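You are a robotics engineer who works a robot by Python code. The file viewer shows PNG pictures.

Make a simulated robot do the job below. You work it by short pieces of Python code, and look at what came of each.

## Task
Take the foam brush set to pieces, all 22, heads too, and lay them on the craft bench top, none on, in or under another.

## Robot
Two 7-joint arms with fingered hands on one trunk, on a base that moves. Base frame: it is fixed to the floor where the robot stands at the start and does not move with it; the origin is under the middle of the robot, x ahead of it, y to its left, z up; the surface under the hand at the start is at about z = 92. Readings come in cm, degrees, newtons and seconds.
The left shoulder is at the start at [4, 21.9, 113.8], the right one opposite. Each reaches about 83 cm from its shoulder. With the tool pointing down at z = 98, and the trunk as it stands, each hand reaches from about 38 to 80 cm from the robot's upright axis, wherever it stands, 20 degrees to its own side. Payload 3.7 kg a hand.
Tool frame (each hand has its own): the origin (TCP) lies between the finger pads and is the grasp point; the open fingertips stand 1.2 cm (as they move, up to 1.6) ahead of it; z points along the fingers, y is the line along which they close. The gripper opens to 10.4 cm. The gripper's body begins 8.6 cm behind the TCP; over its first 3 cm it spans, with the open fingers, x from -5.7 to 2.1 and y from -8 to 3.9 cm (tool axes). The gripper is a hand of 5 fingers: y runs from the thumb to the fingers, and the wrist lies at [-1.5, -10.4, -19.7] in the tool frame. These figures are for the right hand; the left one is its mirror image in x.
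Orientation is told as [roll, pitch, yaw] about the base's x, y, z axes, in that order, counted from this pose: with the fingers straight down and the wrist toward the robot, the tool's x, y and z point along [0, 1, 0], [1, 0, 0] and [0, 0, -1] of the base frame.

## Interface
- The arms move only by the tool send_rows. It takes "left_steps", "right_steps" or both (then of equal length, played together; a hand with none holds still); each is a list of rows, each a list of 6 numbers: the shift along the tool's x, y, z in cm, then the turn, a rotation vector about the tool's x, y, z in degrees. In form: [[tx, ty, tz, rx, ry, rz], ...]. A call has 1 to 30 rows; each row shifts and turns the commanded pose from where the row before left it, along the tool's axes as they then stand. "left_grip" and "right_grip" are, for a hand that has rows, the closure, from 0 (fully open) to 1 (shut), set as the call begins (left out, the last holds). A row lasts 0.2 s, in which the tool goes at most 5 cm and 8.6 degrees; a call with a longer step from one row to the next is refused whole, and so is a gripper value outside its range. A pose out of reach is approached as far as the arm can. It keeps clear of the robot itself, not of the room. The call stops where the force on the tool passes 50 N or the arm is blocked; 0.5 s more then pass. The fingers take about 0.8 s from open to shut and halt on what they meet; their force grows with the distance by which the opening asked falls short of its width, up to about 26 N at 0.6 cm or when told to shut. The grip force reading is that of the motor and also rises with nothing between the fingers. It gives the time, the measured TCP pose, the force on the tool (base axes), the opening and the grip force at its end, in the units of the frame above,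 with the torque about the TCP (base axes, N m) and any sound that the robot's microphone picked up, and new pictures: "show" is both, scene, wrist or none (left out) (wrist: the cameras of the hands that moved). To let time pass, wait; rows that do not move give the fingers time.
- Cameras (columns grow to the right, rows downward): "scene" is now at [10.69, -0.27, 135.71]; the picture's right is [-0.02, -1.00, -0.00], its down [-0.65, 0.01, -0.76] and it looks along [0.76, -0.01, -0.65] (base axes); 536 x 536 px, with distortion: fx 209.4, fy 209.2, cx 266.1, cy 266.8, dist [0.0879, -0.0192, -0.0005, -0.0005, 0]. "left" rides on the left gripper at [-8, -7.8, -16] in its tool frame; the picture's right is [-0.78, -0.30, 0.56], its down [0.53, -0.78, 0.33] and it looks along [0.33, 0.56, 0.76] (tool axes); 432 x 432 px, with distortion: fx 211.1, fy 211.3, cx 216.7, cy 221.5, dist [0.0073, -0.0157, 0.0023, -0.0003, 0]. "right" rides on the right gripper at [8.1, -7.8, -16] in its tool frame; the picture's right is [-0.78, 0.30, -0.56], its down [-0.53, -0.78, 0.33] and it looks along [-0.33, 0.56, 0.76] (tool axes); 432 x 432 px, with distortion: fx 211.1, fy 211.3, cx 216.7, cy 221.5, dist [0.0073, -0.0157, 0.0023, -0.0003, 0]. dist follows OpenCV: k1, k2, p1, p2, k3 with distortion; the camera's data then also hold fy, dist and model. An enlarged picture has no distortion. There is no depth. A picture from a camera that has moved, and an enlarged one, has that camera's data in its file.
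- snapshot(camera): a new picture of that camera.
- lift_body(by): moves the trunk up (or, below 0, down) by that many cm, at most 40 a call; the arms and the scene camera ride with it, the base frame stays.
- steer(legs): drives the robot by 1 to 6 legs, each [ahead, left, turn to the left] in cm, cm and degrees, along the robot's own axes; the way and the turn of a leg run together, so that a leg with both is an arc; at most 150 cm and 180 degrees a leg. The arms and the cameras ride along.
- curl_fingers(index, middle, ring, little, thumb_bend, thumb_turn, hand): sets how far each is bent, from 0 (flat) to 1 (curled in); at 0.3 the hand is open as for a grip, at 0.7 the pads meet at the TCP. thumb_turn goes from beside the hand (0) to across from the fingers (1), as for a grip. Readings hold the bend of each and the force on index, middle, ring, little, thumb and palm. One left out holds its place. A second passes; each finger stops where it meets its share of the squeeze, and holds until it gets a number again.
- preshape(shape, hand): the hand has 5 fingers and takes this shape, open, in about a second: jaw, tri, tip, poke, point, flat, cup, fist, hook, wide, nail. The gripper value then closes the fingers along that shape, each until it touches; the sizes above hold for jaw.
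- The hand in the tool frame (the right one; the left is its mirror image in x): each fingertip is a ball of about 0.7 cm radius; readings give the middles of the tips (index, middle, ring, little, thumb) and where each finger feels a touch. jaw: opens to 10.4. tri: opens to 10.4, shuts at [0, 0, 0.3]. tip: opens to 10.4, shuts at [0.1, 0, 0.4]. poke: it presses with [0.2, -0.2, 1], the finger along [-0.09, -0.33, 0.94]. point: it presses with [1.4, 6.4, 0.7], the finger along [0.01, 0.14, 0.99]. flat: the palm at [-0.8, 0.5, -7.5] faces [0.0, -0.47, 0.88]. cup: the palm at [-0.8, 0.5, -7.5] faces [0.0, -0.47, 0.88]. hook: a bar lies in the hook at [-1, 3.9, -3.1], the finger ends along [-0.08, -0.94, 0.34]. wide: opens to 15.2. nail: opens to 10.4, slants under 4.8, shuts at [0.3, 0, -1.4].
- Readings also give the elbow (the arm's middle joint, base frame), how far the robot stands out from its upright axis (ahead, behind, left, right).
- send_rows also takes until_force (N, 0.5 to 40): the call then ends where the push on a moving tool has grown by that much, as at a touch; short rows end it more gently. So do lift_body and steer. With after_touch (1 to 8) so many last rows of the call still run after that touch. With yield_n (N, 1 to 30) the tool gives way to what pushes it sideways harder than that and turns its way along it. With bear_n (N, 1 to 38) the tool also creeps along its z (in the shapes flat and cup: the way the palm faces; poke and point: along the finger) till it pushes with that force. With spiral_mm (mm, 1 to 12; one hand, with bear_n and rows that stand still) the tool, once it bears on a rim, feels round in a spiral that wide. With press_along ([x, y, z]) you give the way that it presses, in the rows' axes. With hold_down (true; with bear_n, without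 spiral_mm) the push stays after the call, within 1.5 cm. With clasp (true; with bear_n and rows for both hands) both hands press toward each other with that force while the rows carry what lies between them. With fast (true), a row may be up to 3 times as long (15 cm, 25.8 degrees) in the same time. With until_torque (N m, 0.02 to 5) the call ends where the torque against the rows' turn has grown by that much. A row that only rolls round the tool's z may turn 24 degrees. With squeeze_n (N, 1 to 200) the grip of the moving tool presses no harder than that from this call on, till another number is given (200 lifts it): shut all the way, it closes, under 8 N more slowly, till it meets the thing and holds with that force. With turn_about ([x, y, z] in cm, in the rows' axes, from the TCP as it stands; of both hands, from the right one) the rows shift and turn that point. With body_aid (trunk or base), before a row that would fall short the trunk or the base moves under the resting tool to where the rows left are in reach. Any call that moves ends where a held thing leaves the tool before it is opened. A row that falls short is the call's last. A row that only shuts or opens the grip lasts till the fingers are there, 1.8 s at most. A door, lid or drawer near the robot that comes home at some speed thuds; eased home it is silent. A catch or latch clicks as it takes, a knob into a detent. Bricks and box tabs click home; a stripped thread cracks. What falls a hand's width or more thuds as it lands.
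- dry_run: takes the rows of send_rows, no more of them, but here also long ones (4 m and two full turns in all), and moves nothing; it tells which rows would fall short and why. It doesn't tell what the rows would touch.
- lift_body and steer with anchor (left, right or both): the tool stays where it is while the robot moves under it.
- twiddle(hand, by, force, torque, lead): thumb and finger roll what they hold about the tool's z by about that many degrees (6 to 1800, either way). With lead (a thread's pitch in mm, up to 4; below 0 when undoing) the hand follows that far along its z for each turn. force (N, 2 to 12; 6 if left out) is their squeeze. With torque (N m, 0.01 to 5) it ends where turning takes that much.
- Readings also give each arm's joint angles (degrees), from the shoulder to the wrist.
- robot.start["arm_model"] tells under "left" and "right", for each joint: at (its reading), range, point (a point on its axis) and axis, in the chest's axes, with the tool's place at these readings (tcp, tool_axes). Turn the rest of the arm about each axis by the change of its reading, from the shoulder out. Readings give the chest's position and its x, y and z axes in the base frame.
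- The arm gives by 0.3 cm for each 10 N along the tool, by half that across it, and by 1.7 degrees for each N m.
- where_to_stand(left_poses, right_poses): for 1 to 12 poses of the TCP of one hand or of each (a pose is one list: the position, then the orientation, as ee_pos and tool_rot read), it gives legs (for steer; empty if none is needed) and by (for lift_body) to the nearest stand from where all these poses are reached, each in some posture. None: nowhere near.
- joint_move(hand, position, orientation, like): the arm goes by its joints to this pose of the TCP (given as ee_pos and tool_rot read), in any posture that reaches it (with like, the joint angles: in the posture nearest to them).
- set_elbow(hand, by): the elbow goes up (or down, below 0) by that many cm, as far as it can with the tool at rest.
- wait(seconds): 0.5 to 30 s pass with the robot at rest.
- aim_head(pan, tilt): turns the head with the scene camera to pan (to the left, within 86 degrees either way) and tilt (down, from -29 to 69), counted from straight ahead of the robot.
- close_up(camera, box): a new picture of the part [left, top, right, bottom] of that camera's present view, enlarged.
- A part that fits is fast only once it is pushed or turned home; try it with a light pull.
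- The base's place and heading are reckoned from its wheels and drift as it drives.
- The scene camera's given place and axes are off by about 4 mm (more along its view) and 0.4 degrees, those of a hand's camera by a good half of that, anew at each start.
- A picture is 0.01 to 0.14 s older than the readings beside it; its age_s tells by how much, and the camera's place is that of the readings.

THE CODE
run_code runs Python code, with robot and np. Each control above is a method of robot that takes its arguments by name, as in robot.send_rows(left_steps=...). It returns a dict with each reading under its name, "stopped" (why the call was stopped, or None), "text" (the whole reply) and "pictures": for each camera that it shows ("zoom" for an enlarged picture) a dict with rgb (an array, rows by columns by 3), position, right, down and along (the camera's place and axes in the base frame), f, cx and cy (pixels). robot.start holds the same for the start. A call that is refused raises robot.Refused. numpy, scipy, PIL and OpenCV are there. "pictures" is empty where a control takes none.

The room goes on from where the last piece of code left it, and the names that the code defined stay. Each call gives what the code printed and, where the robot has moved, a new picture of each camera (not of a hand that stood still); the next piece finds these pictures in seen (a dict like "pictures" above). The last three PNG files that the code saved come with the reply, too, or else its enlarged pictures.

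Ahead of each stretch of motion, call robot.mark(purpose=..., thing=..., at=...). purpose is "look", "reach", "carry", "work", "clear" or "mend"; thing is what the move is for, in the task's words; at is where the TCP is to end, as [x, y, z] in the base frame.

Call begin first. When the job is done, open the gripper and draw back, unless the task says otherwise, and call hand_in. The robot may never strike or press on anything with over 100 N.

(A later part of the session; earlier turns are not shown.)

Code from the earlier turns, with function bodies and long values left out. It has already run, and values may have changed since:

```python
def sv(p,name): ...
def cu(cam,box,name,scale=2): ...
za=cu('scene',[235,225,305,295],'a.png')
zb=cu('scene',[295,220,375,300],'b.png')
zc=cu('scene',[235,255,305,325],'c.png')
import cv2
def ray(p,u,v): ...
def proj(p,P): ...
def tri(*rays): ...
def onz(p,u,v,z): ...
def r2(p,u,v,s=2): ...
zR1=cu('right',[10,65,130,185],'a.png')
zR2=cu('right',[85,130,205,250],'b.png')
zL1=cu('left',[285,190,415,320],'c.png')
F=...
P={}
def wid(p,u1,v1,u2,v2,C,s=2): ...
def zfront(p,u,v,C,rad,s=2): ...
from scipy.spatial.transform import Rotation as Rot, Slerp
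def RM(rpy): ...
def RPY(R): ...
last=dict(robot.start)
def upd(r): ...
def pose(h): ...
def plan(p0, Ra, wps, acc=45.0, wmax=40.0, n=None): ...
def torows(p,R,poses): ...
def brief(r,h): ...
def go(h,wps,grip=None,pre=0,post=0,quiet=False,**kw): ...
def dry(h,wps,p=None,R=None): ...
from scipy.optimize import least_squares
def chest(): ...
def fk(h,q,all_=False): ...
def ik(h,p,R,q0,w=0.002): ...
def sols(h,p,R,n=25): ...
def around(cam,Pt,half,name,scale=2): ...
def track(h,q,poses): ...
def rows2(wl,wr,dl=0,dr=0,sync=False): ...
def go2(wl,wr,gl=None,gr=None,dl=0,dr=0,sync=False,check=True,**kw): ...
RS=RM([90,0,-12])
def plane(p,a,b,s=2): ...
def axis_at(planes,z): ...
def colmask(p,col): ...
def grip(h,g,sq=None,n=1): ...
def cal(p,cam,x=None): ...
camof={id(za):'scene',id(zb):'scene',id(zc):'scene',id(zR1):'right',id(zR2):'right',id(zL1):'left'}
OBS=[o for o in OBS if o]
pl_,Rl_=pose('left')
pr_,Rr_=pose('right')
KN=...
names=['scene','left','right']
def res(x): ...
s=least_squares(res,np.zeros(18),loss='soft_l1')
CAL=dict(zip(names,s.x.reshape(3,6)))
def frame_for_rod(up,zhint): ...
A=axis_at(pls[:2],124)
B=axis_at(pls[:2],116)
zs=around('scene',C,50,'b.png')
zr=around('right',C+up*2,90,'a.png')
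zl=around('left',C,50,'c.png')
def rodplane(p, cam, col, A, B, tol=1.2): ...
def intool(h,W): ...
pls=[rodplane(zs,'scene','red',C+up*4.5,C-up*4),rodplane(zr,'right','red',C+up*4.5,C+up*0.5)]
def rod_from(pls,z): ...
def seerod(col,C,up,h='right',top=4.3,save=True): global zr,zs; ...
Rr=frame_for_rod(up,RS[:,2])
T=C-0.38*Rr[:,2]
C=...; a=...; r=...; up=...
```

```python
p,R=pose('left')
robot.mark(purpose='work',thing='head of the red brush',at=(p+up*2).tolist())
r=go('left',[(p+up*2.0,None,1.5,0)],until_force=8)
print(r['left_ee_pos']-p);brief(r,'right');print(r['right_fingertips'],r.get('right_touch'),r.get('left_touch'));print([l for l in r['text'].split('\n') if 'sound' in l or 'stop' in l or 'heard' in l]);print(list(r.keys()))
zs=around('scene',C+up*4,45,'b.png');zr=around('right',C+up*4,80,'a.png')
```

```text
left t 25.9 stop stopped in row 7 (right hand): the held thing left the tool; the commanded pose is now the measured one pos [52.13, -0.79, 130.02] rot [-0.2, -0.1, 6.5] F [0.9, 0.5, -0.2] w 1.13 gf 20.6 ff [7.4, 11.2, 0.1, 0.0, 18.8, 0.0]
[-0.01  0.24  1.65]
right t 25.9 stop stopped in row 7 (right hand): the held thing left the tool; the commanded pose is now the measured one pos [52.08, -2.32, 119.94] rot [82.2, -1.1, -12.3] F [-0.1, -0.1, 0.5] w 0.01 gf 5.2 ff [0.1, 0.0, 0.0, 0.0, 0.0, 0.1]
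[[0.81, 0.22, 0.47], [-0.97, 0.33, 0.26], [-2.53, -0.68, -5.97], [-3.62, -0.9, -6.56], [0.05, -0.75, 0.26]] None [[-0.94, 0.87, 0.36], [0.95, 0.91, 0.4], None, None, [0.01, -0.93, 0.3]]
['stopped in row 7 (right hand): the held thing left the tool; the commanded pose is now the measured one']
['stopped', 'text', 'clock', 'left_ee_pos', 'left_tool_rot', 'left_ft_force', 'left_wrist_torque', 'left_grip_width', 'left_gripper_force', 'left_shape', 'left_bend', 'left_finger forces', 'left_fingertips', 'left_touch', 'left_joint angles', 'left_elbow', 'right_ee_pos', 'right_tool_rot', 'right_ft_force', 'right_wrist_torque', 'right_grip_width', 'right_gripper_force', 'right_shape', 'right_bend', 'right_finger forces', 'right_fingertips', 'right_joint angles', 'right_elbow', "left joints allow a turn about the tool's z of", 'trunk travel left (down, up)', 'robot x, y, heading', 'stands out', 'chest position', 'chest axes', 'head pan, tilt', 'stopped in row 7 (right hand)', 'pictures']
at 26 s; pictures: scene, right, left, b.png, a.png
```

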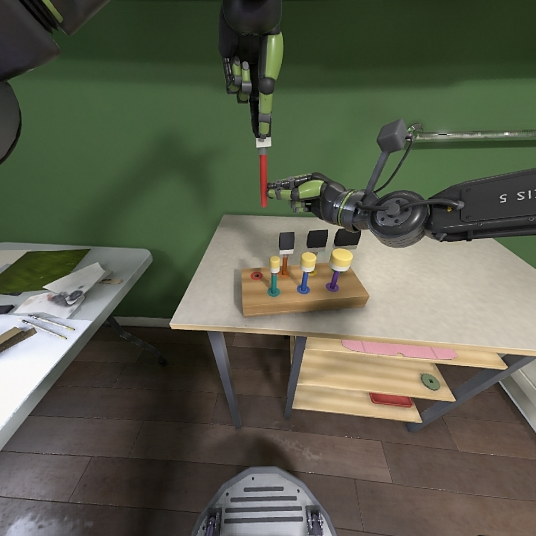

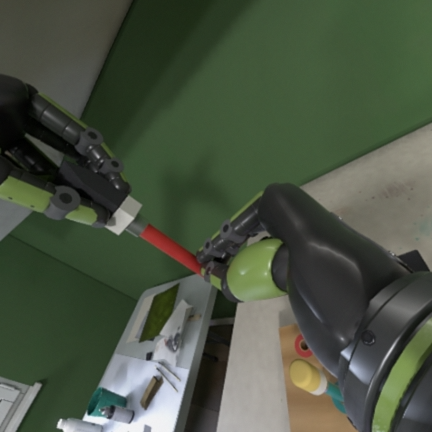

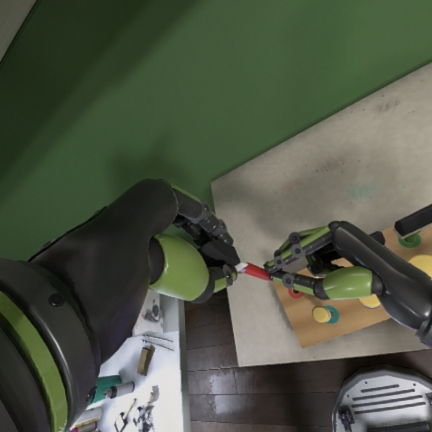

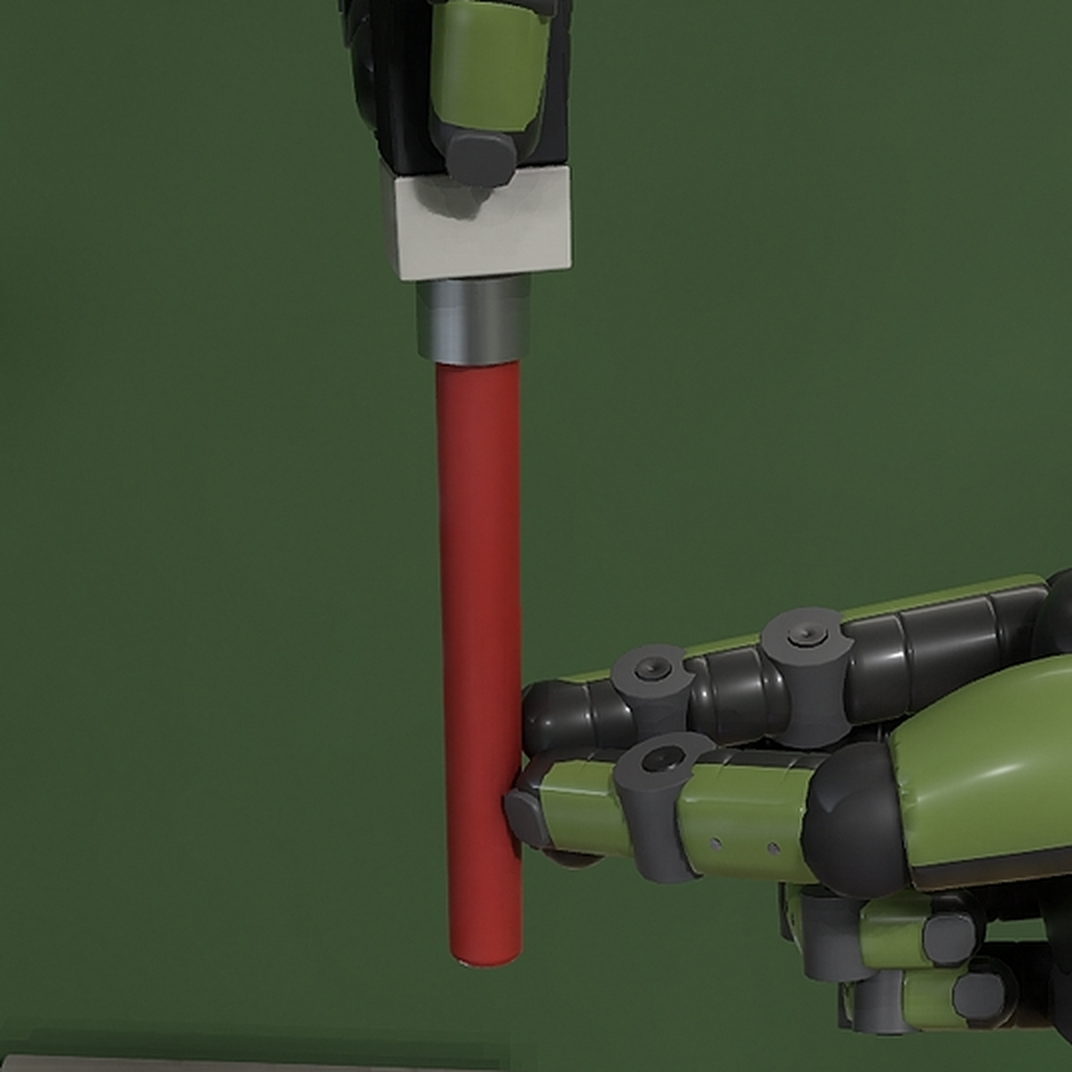

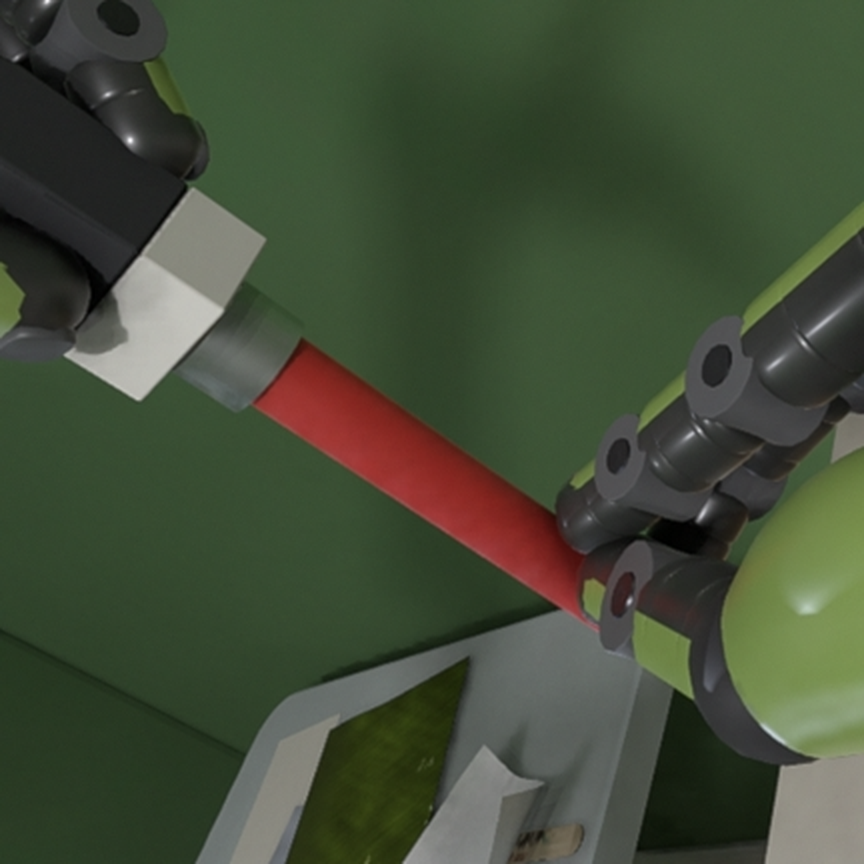

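```python
p,R=pose('left');C=p+[0,0,-7];up=np.array([0,0,1.])
C,up,a=seerod('red',C,up,top=3)
dz=3.7
Rr=frame_for_rod(up,RS[:,2]);T=C+[0,0,0.2-dz]-1.6*Rr[:,2];print(T,RPY(Rr))
robot.mark(purpose='mend',thing='handle of the red brush, grip anew',at=(T+1.25*Rr[:,2]).tolist())
r=go2([(p+[0,0,-dz],None,6,0)],[(T,Rr,6,0)],gr=0.72,dl=1)
C=C+[0,0,0.2-dz]
C,up,a=seerod('red',C,up,top=2.8)
Rr=frame_for_rod(up,RS[:,2]);T=C-0.33*Rr[:,2]
r=go('right',[(T,Rr,4,0)])
C,up,a=seerod('red',C,up,top=2.8)
```

```text
scene 23 w 1.2 rms 0.006
right 25 w 1.18 rms 0.011
rod [ 52.06  -0.78 123.02] [-0.    0.01  1.  ] in tool [ 0.   -0.35  1.49] [ 0.99  0.02 -0.13]
[ 51.73  -2.34 119.53] [ 89.5   -0.12 -12.  ]
left t 27.6 stop None pos [52.03, -0.66, 126.4] rot [-0.2, -0.1, 6.5] F [0.1, -0.2, -0.7] w 1.13 gf 20.1 ff [7.8, 11.0, 0.0, 0.1, 18.8, 0.1]
right t 27.6 stop None pos [51.84, -2.58, 119.46] rot [89.3, -0.1, -12.1] F [-0.8, 0.2, -0.5] w 2.91 gf 0.0 ff [0.0, 0.1, 0.1, 0.1, 0.0, 0.0]
scene 19 w 1.18 rms 0.008
right 25 w 1.17 rms 0.013
rod [ 52.02  -0.99 119.52] [-0.02  0.04  1.  ] in tool [ 0.   -0.16  1.59] [ 1.   -0.03  0.02]
right t 28.6 stop None pos [51.86, -1.13, 119.56] rot [88.4, -1.6, -12.1] F [-0.8, -0.5, -0.6] w 2.91 gf 0.1 ff [0.0, 0.0, 0.0, 0.1, 0.1, 0.1]
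scene 17 w 1.2 rms 0.011
right 25 w 1.17 rms 0.012
rod [ 52.08  -0.99 119.52] [-0.01  0.04  1.  ] in tool [0.   0.18 0.18] [1.   0.01 0.01]
at 29 s; pictures: scene, right, left, b.png, a.png
```

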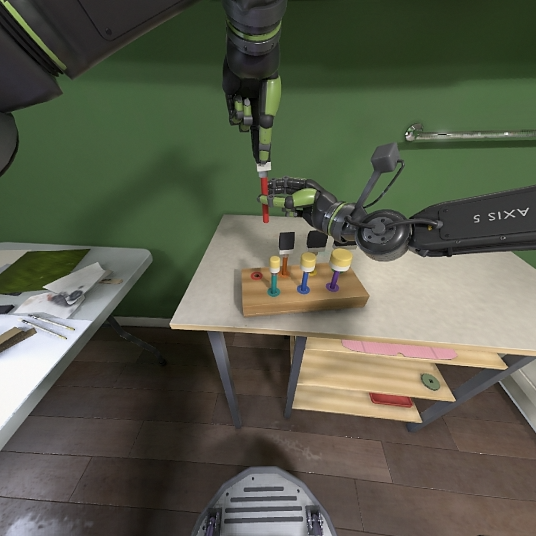

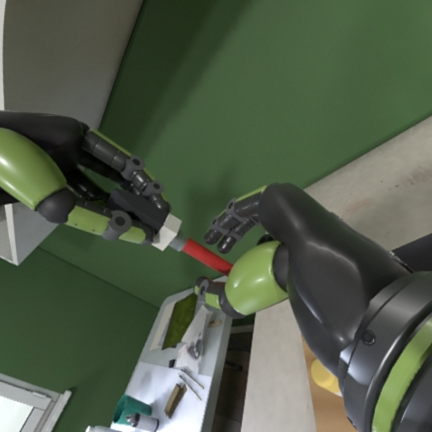

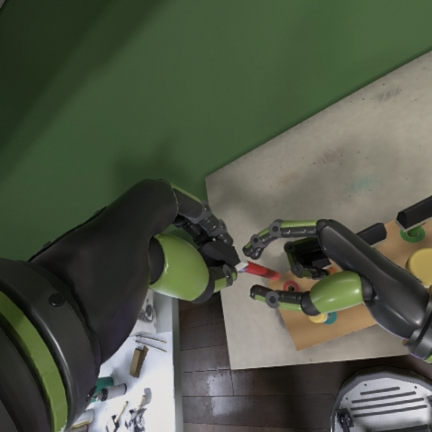

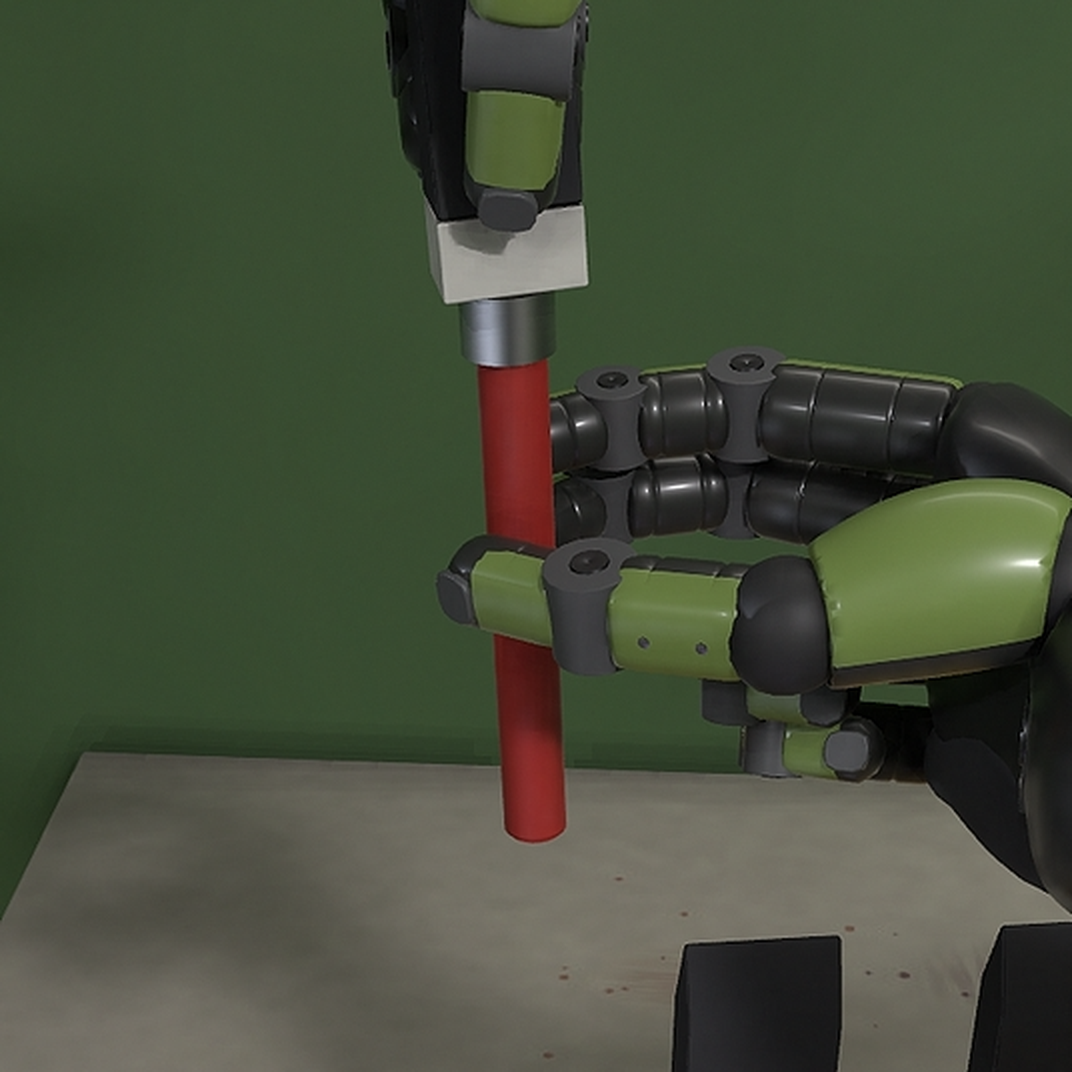

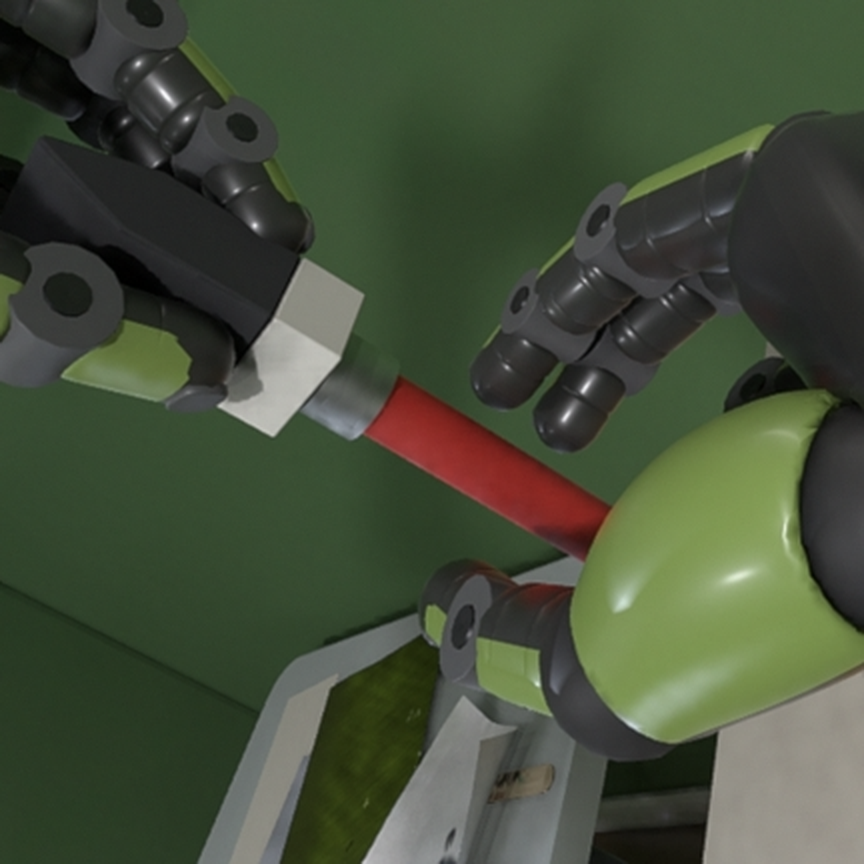

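```python
def st(r):
    print('t',r['clock'],r['stopped'],'| L',r['left_ee_pos'],r.get('left_mean force',r['left_ft_force']),r['left_finger forces'],'| R',r['right_ee_pos'],r.get('right_mean force',r['right_ft_force']),r['right_grip_width'],r['right_finger forces'])
    print('   Rtips',[r['right_fingertips'][i] for i in(0,1,4)],'touch',r.get('right_touch'),[l for l in r['text'].split('\n') if 'sound' in l or 'hear' in l])
r=upd(robot.send_rows(right_steps=[[0.]*6]*4,right_grip=1.0,squeeze_n=200));st(r)
C,up,a=seerod('red',C,up,top=2.8)
p,R=pose('left')
robot.mark(purpose='work',thing='head of the red brush',at=(p+up*2).tolist())
if r['right_grip_width']>0.45:
    d=(R.T@up*0.3).tolist()
    for i in range(3):
        r=upd(robot.send_rows(left_steps=[d+[0,0,0]]+[[0.]*6]*2,left_grip=1.0,squeeze_n=200));st(r)
        if r['stopped'] or abs(r['left_mean force'][2])>14 or r['right_grip_width']<0.45:break
    C,up,a=seerod('red',C,up,top=2.8)
```

```text
t 31.2 None | L [52.03, -0.65, 126.43] [-0.34, 0.09, 0.09] [8.5, 11.4, 0.0, 0.0, 18.9, 0.1] | R [51.75, -1.21, 119.58] [0.65, -0.21, 0.07] 0.74 [11.2, 13.4, 0.1, 0.0, 25.6, 0.0]
   Rtips [[0.77, 1.16, 0.36], [-1.5, 1.04, 0.35], [-0.01, -1.06, 0.33]] touch [[0.78, 0.74, 0.38], [-1.51, 0.5, 0.35], None, None, [-0.02, -0.62, 0.35]] []
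scene 18 w 1.21 rms 0.009
right 17 w 1.22 rms 0.028
rod [ 51.74  -0.98 119.52] [0.03 0.04 1.  ] in tool [ 0.   -0.05  0.22] [1.   0.05 0.02]
t 32.3 None | L [52.19, -0.62, 126.69] [0.69, -0.26, -2.82] [9.0, 16.2, 0.0, 0.0, 25.1, 0.1] | R [51.77, -1.21, 119.71] [-0.46, 0.54, 2.6] 0.67 [11.3, 12.5, 0.1, 0.0, 23.8, 0.0]
   Rtips [[0.77, 1.16, 0.36], [-1.05, 1.0, 0.32], [0.08, -1.16, 0.33]] touch [[0.88, 0.71, 0.39], [-1.13, 0.6, 0.19], None, None, [0.13, -0.55, 0.31]] []
t 33.2 None | L [52.16, -0.44, 126.83] [-0.28, -0.03, -4.75] [9.3, 14.9, 0.0, 0.0, 25.0, 0.1] | R [51.75, -1.22, 119.89] [0.12, 0.13, 4.5] 0.67 [11.7, 14.3, 0.0, 0.1, 25.5, 0.0]
   Rtips [[0.85, 1.11, 0.39], [-0.85, 1.0, 0.43], [0.13, -0.99, 0.29]] touch [[0.89, 0.7, 0.39], [-0.94, 0.58, 0.39], None, None, [0.11, -0.61, 0.3]] []
t 34.1 None | L [52.13, -0.45, 127.13] [-1.03, -0.77, -7.23] [9.5, 13.6, 0.0, 0.0, 24.6, 0.0] | R [51.9, -1.16, 119.96] [0.94, 0.46, 7.32] 0.68 [11.9, 14.1, 0.0, 0.1, 24.9, 0.1]
   Rtips [[0.9, 1.01, 0.35], [-0.61, 1.15, 0.35], [0.13, -0.99, 0.29]] touch [[0.82, 0.67, 0.3], [-0.56, 0.69, 0.27], None, None, [0.05, -0.59, 0.24]] []
scene 18 w 1.19 rms 0.008
right 14 w 1.21 rms 0.036
rod [ 51.9   -1.07 119.52] [0.01 0.05 1.  ] in tool [ 0.   -0.02  0.11] [1.   0.02 0.03]
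at 34 s; pictures: scene, right, left, b.png, a.png
```

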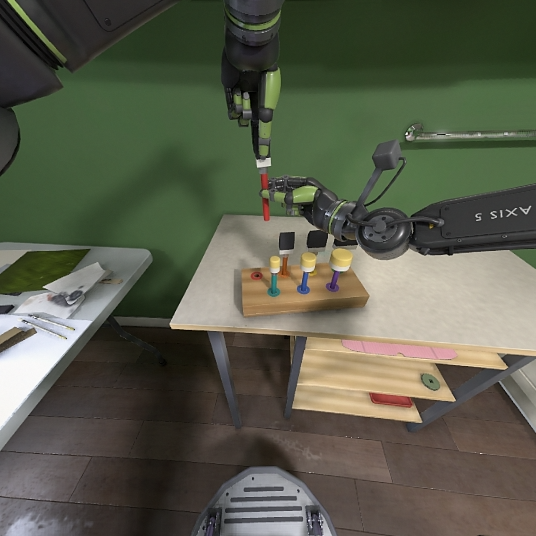

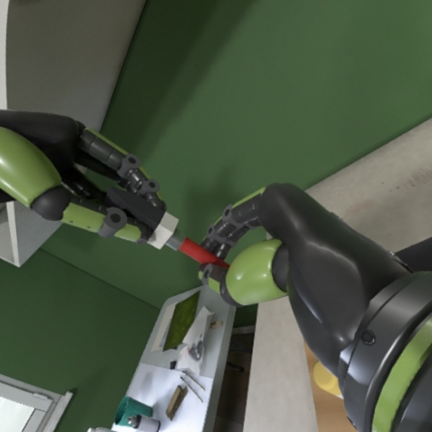

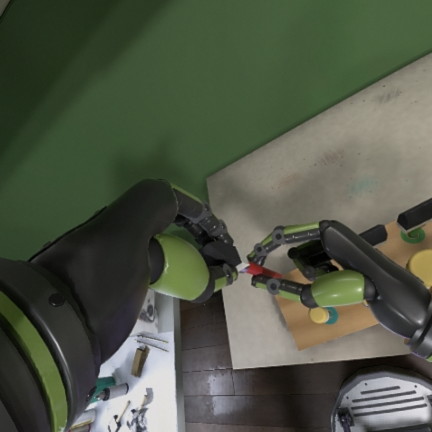

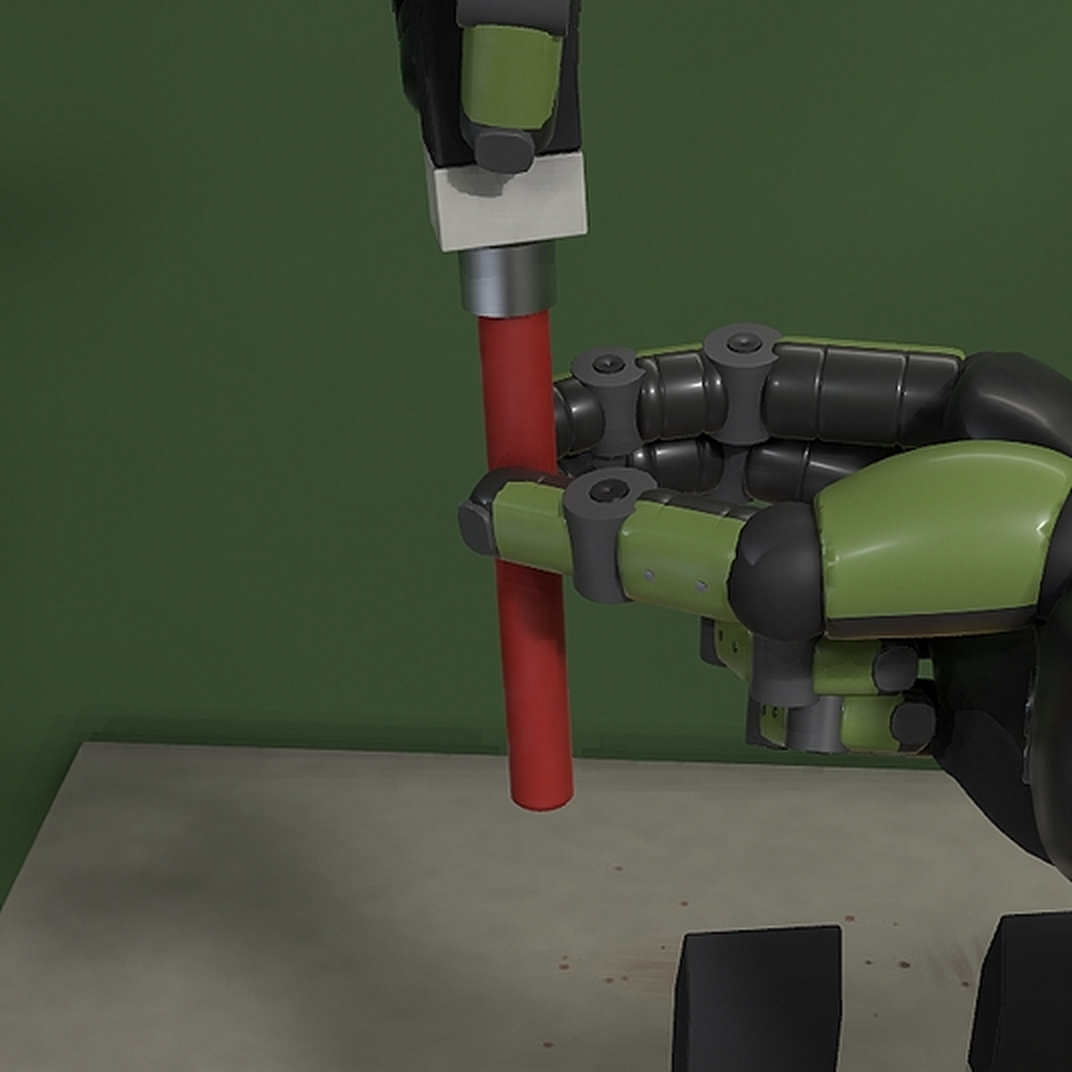

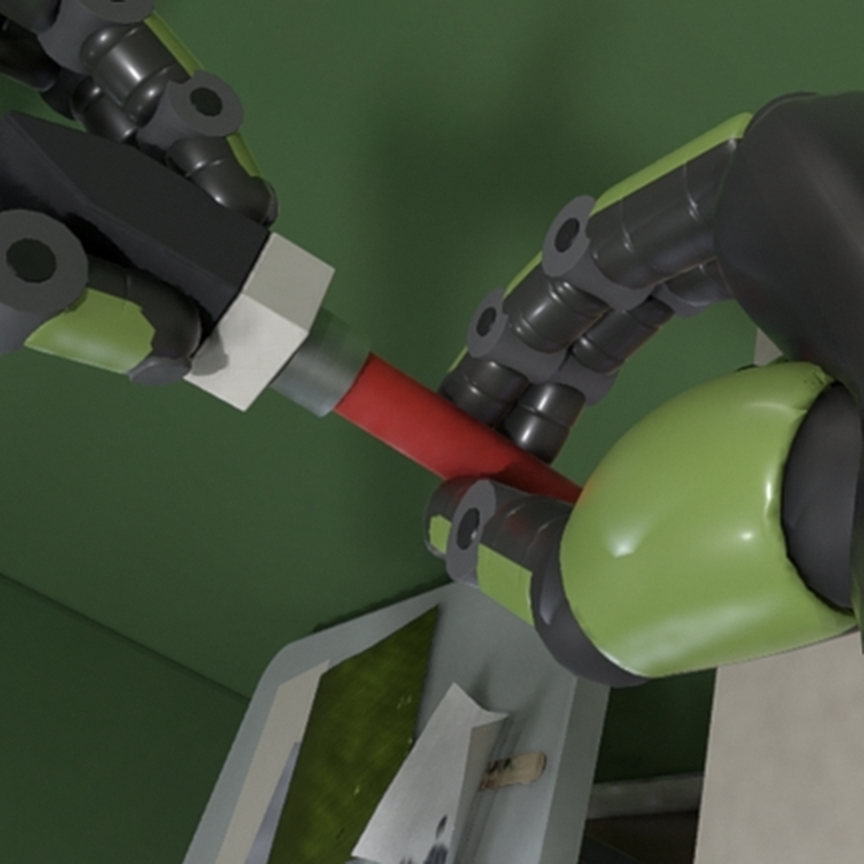

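```python
f0=7.3
for i in range(5):
    r=upd(robot.send_rows(left_steps=[d+[0,0,0]]+[[0.]*6]*2));st(r)
    f=-r['left_mean force'][2]
    tz=[t[2] for t in (r.get('right_touch') or []) if t]
    if r['stopped'] or f>16 or f<f0+0.5 or r['right_grip_width']<0.5 or min(tz)<0.05:break
    f0=f
C,up,a=seerod('red',C,up,top=2.8)
```

```text
t 34.8 None | L [52.19, -0.61, 127.44] [-1.58, -0.28, -7.97] [10.5, 12.4, 0.1, 0.0, 24.1, 0.1] | R [51.89, -1.2, 120.01] [1.61, 0.15, 7.89] 0.65 [11.1, 15.0, 0.0, 0.0, 25.0, 0.1]
   Rtips [[1.02, 1.14, 0.39], [-0.51, 1.11, 0.33], [0.24, -1.07, 0.27]] touch [[0.99, 0.73, 0.4], [-0.48, 0.75, 0.32], None, None, [0.25, -0.58, 0.26]] []
t 35.7 None | L [52.25, -0.53, 128.06] [0.14, -0.04, -0.26] [12.3, 11.3, 0.0, 0.0, 23.3, 0.0] | R [51.8, -1.11, 119.67] [-0.1, -0.45, -0.16] 0.73 [9.6, 14.4, 0.1, 0.0, 24.1, 0.0]
   Rtips [[0.87, 0.9, 0.25], [-0.92, 1.21, 0.37], [-0.33, -0.98, 0.15]] touch [[0.84, 0.53, 0.26], [-0.97, 0.78, 0.41], None, None, [-0.42, -0.48, 0.19]] ['heard: pop']
scene 16 w 1.19 rms 0.007
right 17 w 1.22 rms 0.024
rod [ 51.93  -0.98 119.52] [-0.2   0.1   0.98] in tool [0.   0.07 0.17] [ 0.98 -0.18  0.02]
at 36 s; pictures: scene, right, left, b.png, a.png
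```

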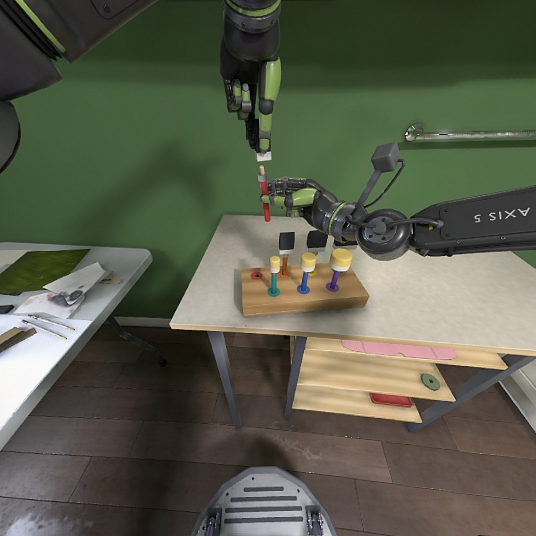

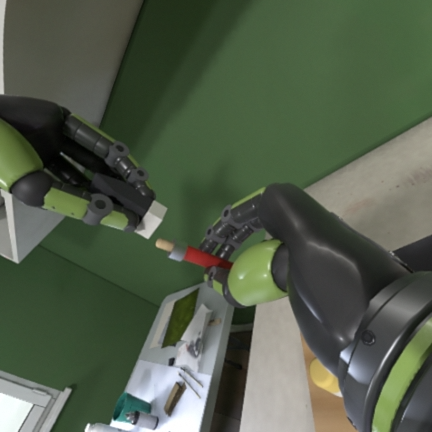

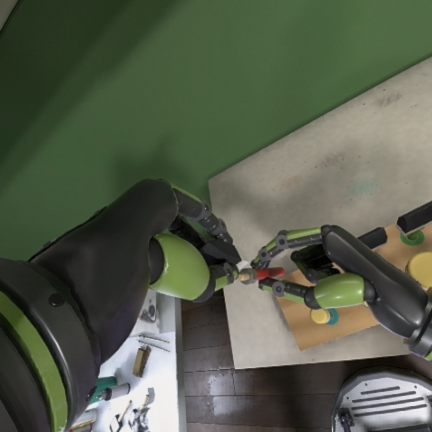

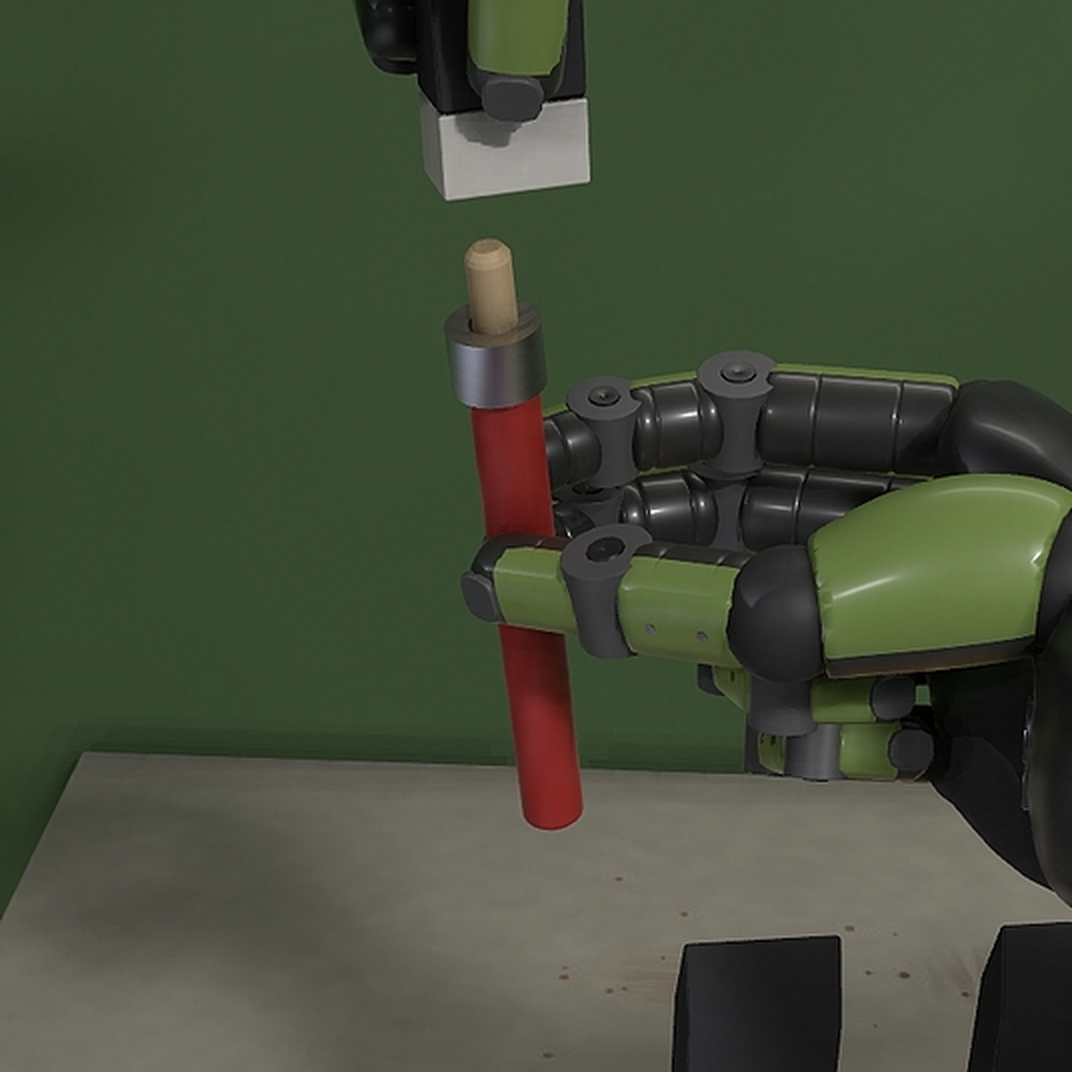

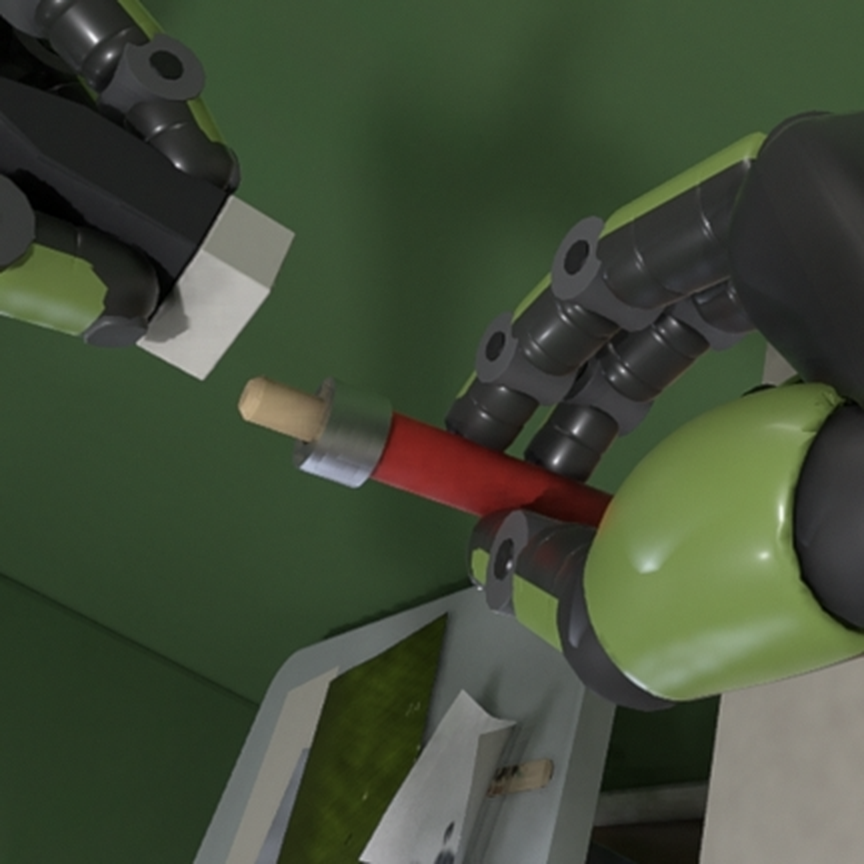

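```python
Sc=cal(robot.start['pictures']['scene'],'scene')
for uv in [(170,325),(224,214),(469,220),(535,353)]: print(onz(Sc,*uv,92))
a1=tri(r2(cal(zs,'scene'),446,199),r2(cal(zr,'right'),205,381));a2=tri(r2(cal(zs,'scene'),590,181),r2(cal(zr,'right'),270,288));a3=tri(r2(cal(zs,'scene'),588,97),r2(cal(zr,'right'),207,240))
for a_ in(a1,a2,a3):print(intool('left',a_[0]),a_[1])
def touch(h,depth=1.5,f=2.0,step=0.2):
    p,R=pose(h);d=(R.T@np.array([0,0,-step])).tolist()
    r=upd(robot.send_rows(**{h+'_steps':[d+[0,0,0]]*int(round(depth/step))},until_force=f));brief(r,h);return r
W=np.array([77,13.5,94.8])
robot.mark(purpose='carry',thing='head of the red brush',at=W.tolist())
p,R=pose('left');Rp=RM([0,0,0])
wl=[(p+[2.5,3,0.3],None,15,2),(W+[-4,0,16],Rp,22,6),(W+[0,0,5],Rp,18,2),(W+[0,0,0.8],Rp,8,0)]
pr,Rr_=pose('right')
r=go2(wl,[(pr,None,5,0)],gl=1.0,gr=1.0,squeeze_n=10)
r=touch('left',1.8)
zl=around('left',W,80,'a.png');zs=around('scene',W,40,'b.png')
```

```text
[40.63 21.84 92.  ]
[98.79 16.87 92.  ]
[ 89.48 -84.04  92.  ]
[ 33.44 -56.31  92.  ]
[ 0.9  -0.91  2.71] [0.11247266471220635, 0.11247266471219983]
[-1.56 -0.68  2.53] [0.06321170560062407, 0.06321170560061672]
[-1.53 -0.53  1.29] [0.06890037709563464, 0.06890037709568375]
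left hand would fall short: row 10, 11, 12 (row 10: joint 4 at its end (1 is at the shoulder); short by 1.2 cm and 0.0 degrees; no clear posture reaches the last pose from here; it does with the base 10.0 cm ahead and 0.0 to the left; it does with the tool turned by [0.0, -30.0, 0.0] degrees about the base axes; with body_aid the robot looks for a place from which the rows are in reach)
left fingertips at the last pose, as now bent (base frame): [[78.3, 12.5, 95.2], [78.0, 14.8, 95.3], [76.5, 15.9, 102.0], [76.4, 17.1, 102.5], [75.6, 13.3, 95.2]]
right fingertips at the last pose, as now bent (base frame): [[52.8, -1.1, 120.6], [53.2, -1.1, 118.8], [50.2, -7.6, 117.4], [50.0, -8.2, 116.2], [51.0, -0.8, 119.2]]
Traceback (most recent call last):
  File "code25", line 14, in <module>
    r=go2(wl,[(pr,None,5,0)],gl=1.0,gr=1.0,squeeze_n=10)
  File "code14", line 14, in go2
    if 'fall short' in d: print(d);raise RuntimeError('short')
                                   ^^^^^^^^^^^^^^^^^^^^^^^^^^^
RuntimeError: short
at 36 s; pictures: scene
```

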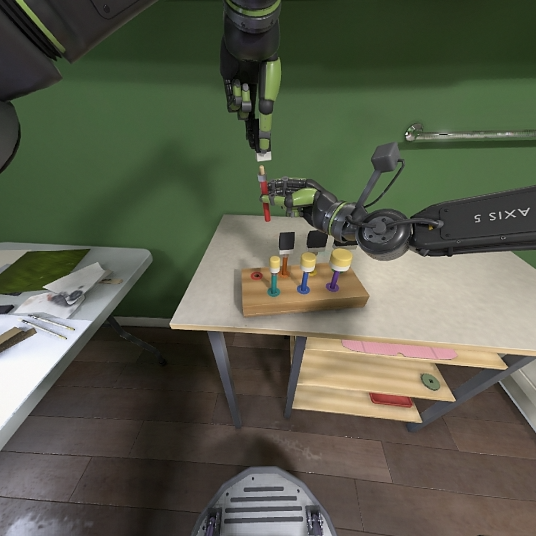

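```python
W=np.array([77,13.5,94.7])
robot.mark(purpose='carry',thing='head of the red brush',at=W.tolist())
pr,Rr_=pose('right')
r=upd(robot.steer(legs=[[6,-6,0]]));brief(r,'left');brief(r,'right');print(r['robot x, y, heading'],r['stands out'],r['stopped'],r.get('right_touch'))
zs=around('scene',[51,-10,98],90,'b.png')
q=cal(zs,'scene')
for k in('blk_back_left','blk_front_left','blk_front_right','red_ring','teal_ring','blue_ring','purple_ring'):print(k,proj(q,P[k])*2+0.5)
```

```text
left t 37.4 stop None pos [58.15, -6.62, 127.94] rot [-0.3, -0.2, 6.4] F [0.1, 0.5, 0.8] w 1.09 gf 25.9 ff [11.4, 12.9, 0.0, 0.1, 24.3, 0.0]
right t 37.4 stop None pos [57.87, -7.31, 119.7] rot [88.3, -1.6, -11.9] F [0.4, -0.2, 0.4] w 0.68 gf 26.1 ff [11.9, 12.1, 0.0, 0.0, 23.9, 0.0]
[5.88, -5.97, 0.0] [57.5, 35.9, 29.2, 49.3] None [[1.0, 0.74, 0.47], [-0.74, 0.49, 0.23], None, None, [0.13, -0.64, 0.32]]
blk_back_left [167.19 488.05]
blk_front_left [143.42 759.41]
blk_front_right [983.22 676.49]
red_ring [261.8 537. ]
teal_ring [360.96 653.48]
blue_ring [558.66 634.82]
purple_ring [749.81 615.91]
at 37 s; pictures: scene, right, left, b.png
```

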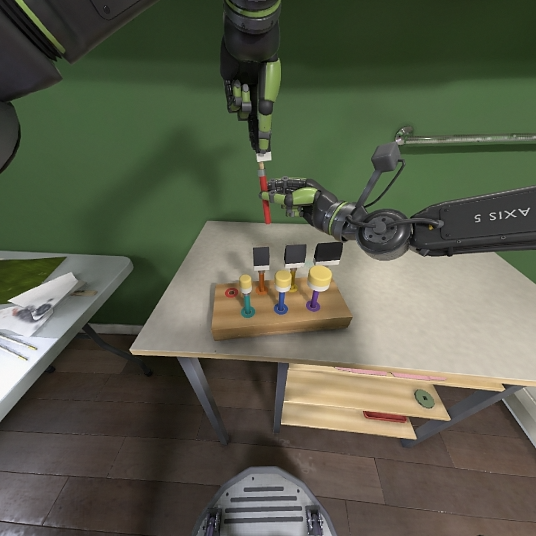

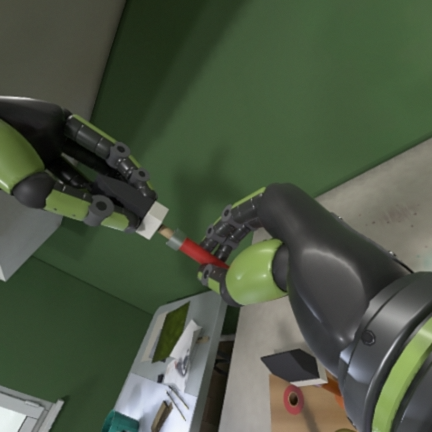

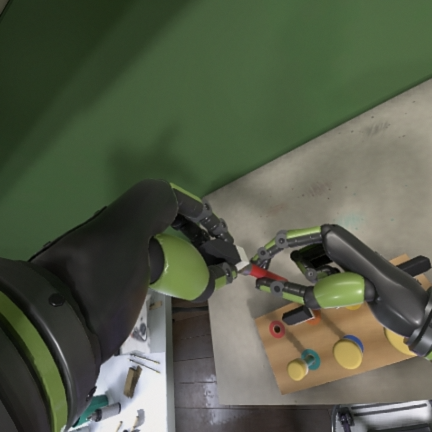

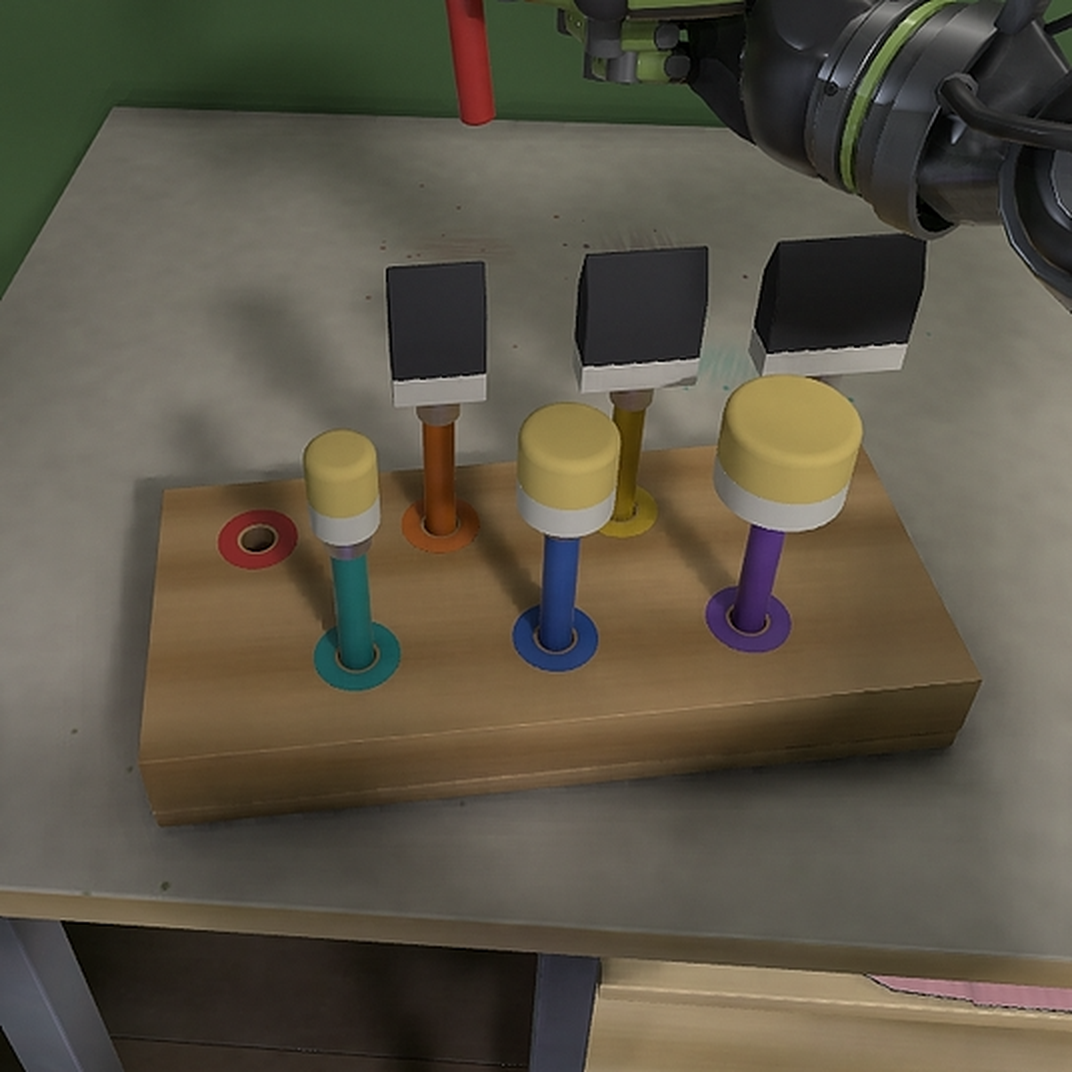

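```python
sh=[]
for k,uv in {'blk_back_left':(163,490),'blk_front_left':(139,763),'blk_front_right':(981,681),'red_ring':(258,539),'teal_ring':(357,656),'blue_ring':(556,638),'purple_ring':(748,619),'orange_ring':(440,527)}.items():
    sh.append(onz(q,(uv[0]-.5)/2,(uv[1]-.5)/2,P[k][2])-P[k])
print(np.array(sh));SH=np.mean(sh,axis=0)
H={'orange':(P['or_top_l']+P['or_top_r'])/2,'yellow':(P['ye_top_l']+P['ye_top_r'])/2,'green':(P['gr_top_l']+P['gr_top_r'])/2,'teal':P['teal_top'],'blue':P['blue_top'],'purple':P['purple_top']}
H={k:((H[k]+P[k+'_ring'])/2+SH)[:2] for k in H};print(H)
p,R=pose('left');Rp=RM([0,0,0])
wl=[(p+[0.3,0.5,1.2],None,10,1),(p+[7,11,0],None,22,4),(W+[-1,0,10],Rp,22,5),(W+[0,0,0.8],Rp,12,0)]
pr,Rr_=pose('right')
r=go2(wl,[(pr,None,5,0)],gl=1.0,gr=1.0,squeeze_n=10)
r=touch('left',1.8)
zl=around('left',W,80,'a.png');zs=around('scene',W,40,'b.png')
```

```text
[[-0.12  0.16  0.  ]
 [-0.14  0.13  0.  ]
 [-0.2   0.15  0.  ]
 [-0.11  0.15  0.  ]
 [-0.12  0.15  0.  ]
 [-0.15  0.11  0.  ]
 [-0.15  0.1   0.  ]
 [-0.29  0.16  0.  ]]
{'orange': array([53.78, -6.21]), 'yellow': array([ 54.48, -13.9 ]), 'green': array([ 55.19, -21.54]), 'teal': array([46.84, -3.  ]), 'blue': array([ 47.57, -10.65]), 'purple': array([ 48.31, -18.28])}
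left t 41.6 stop None pos [76.99, 13.38, 95.63] rot [-0.1, 0.1, -0.2] F [-0.7, 1.2, 0.9] w 1.26 gf 10.2 ff [4.8, 4.2, 0.0, 0.0, 9.0, 0.0]
right t 41.6 stop None pos [57.81, -7.28, 119.58] rot [88.2, -1.7, -11.8] F [0.1, -0.2, -0.4] w 0.8 gf 10.0 ff [3.9, 5.4, 0.0, 0.0, 9.3, 0.1]
left t 43.7 stop stopped in row 8 (left hand): the force on the tool changed by as much as was asked; the commanded pose now lies on the row's line, as far along as the tool got pos [77.05, 13.5, 94.68] rot [-0.1, 0.1, -0.2] F [-0.5, 0.8, 1.3] w 1.08 gf 9.9 ff [4.5, 4.8, 0.1, 0.0, 9.7, 0.0]
at 44 s; pictures: scene, left, a.png, b.png
```

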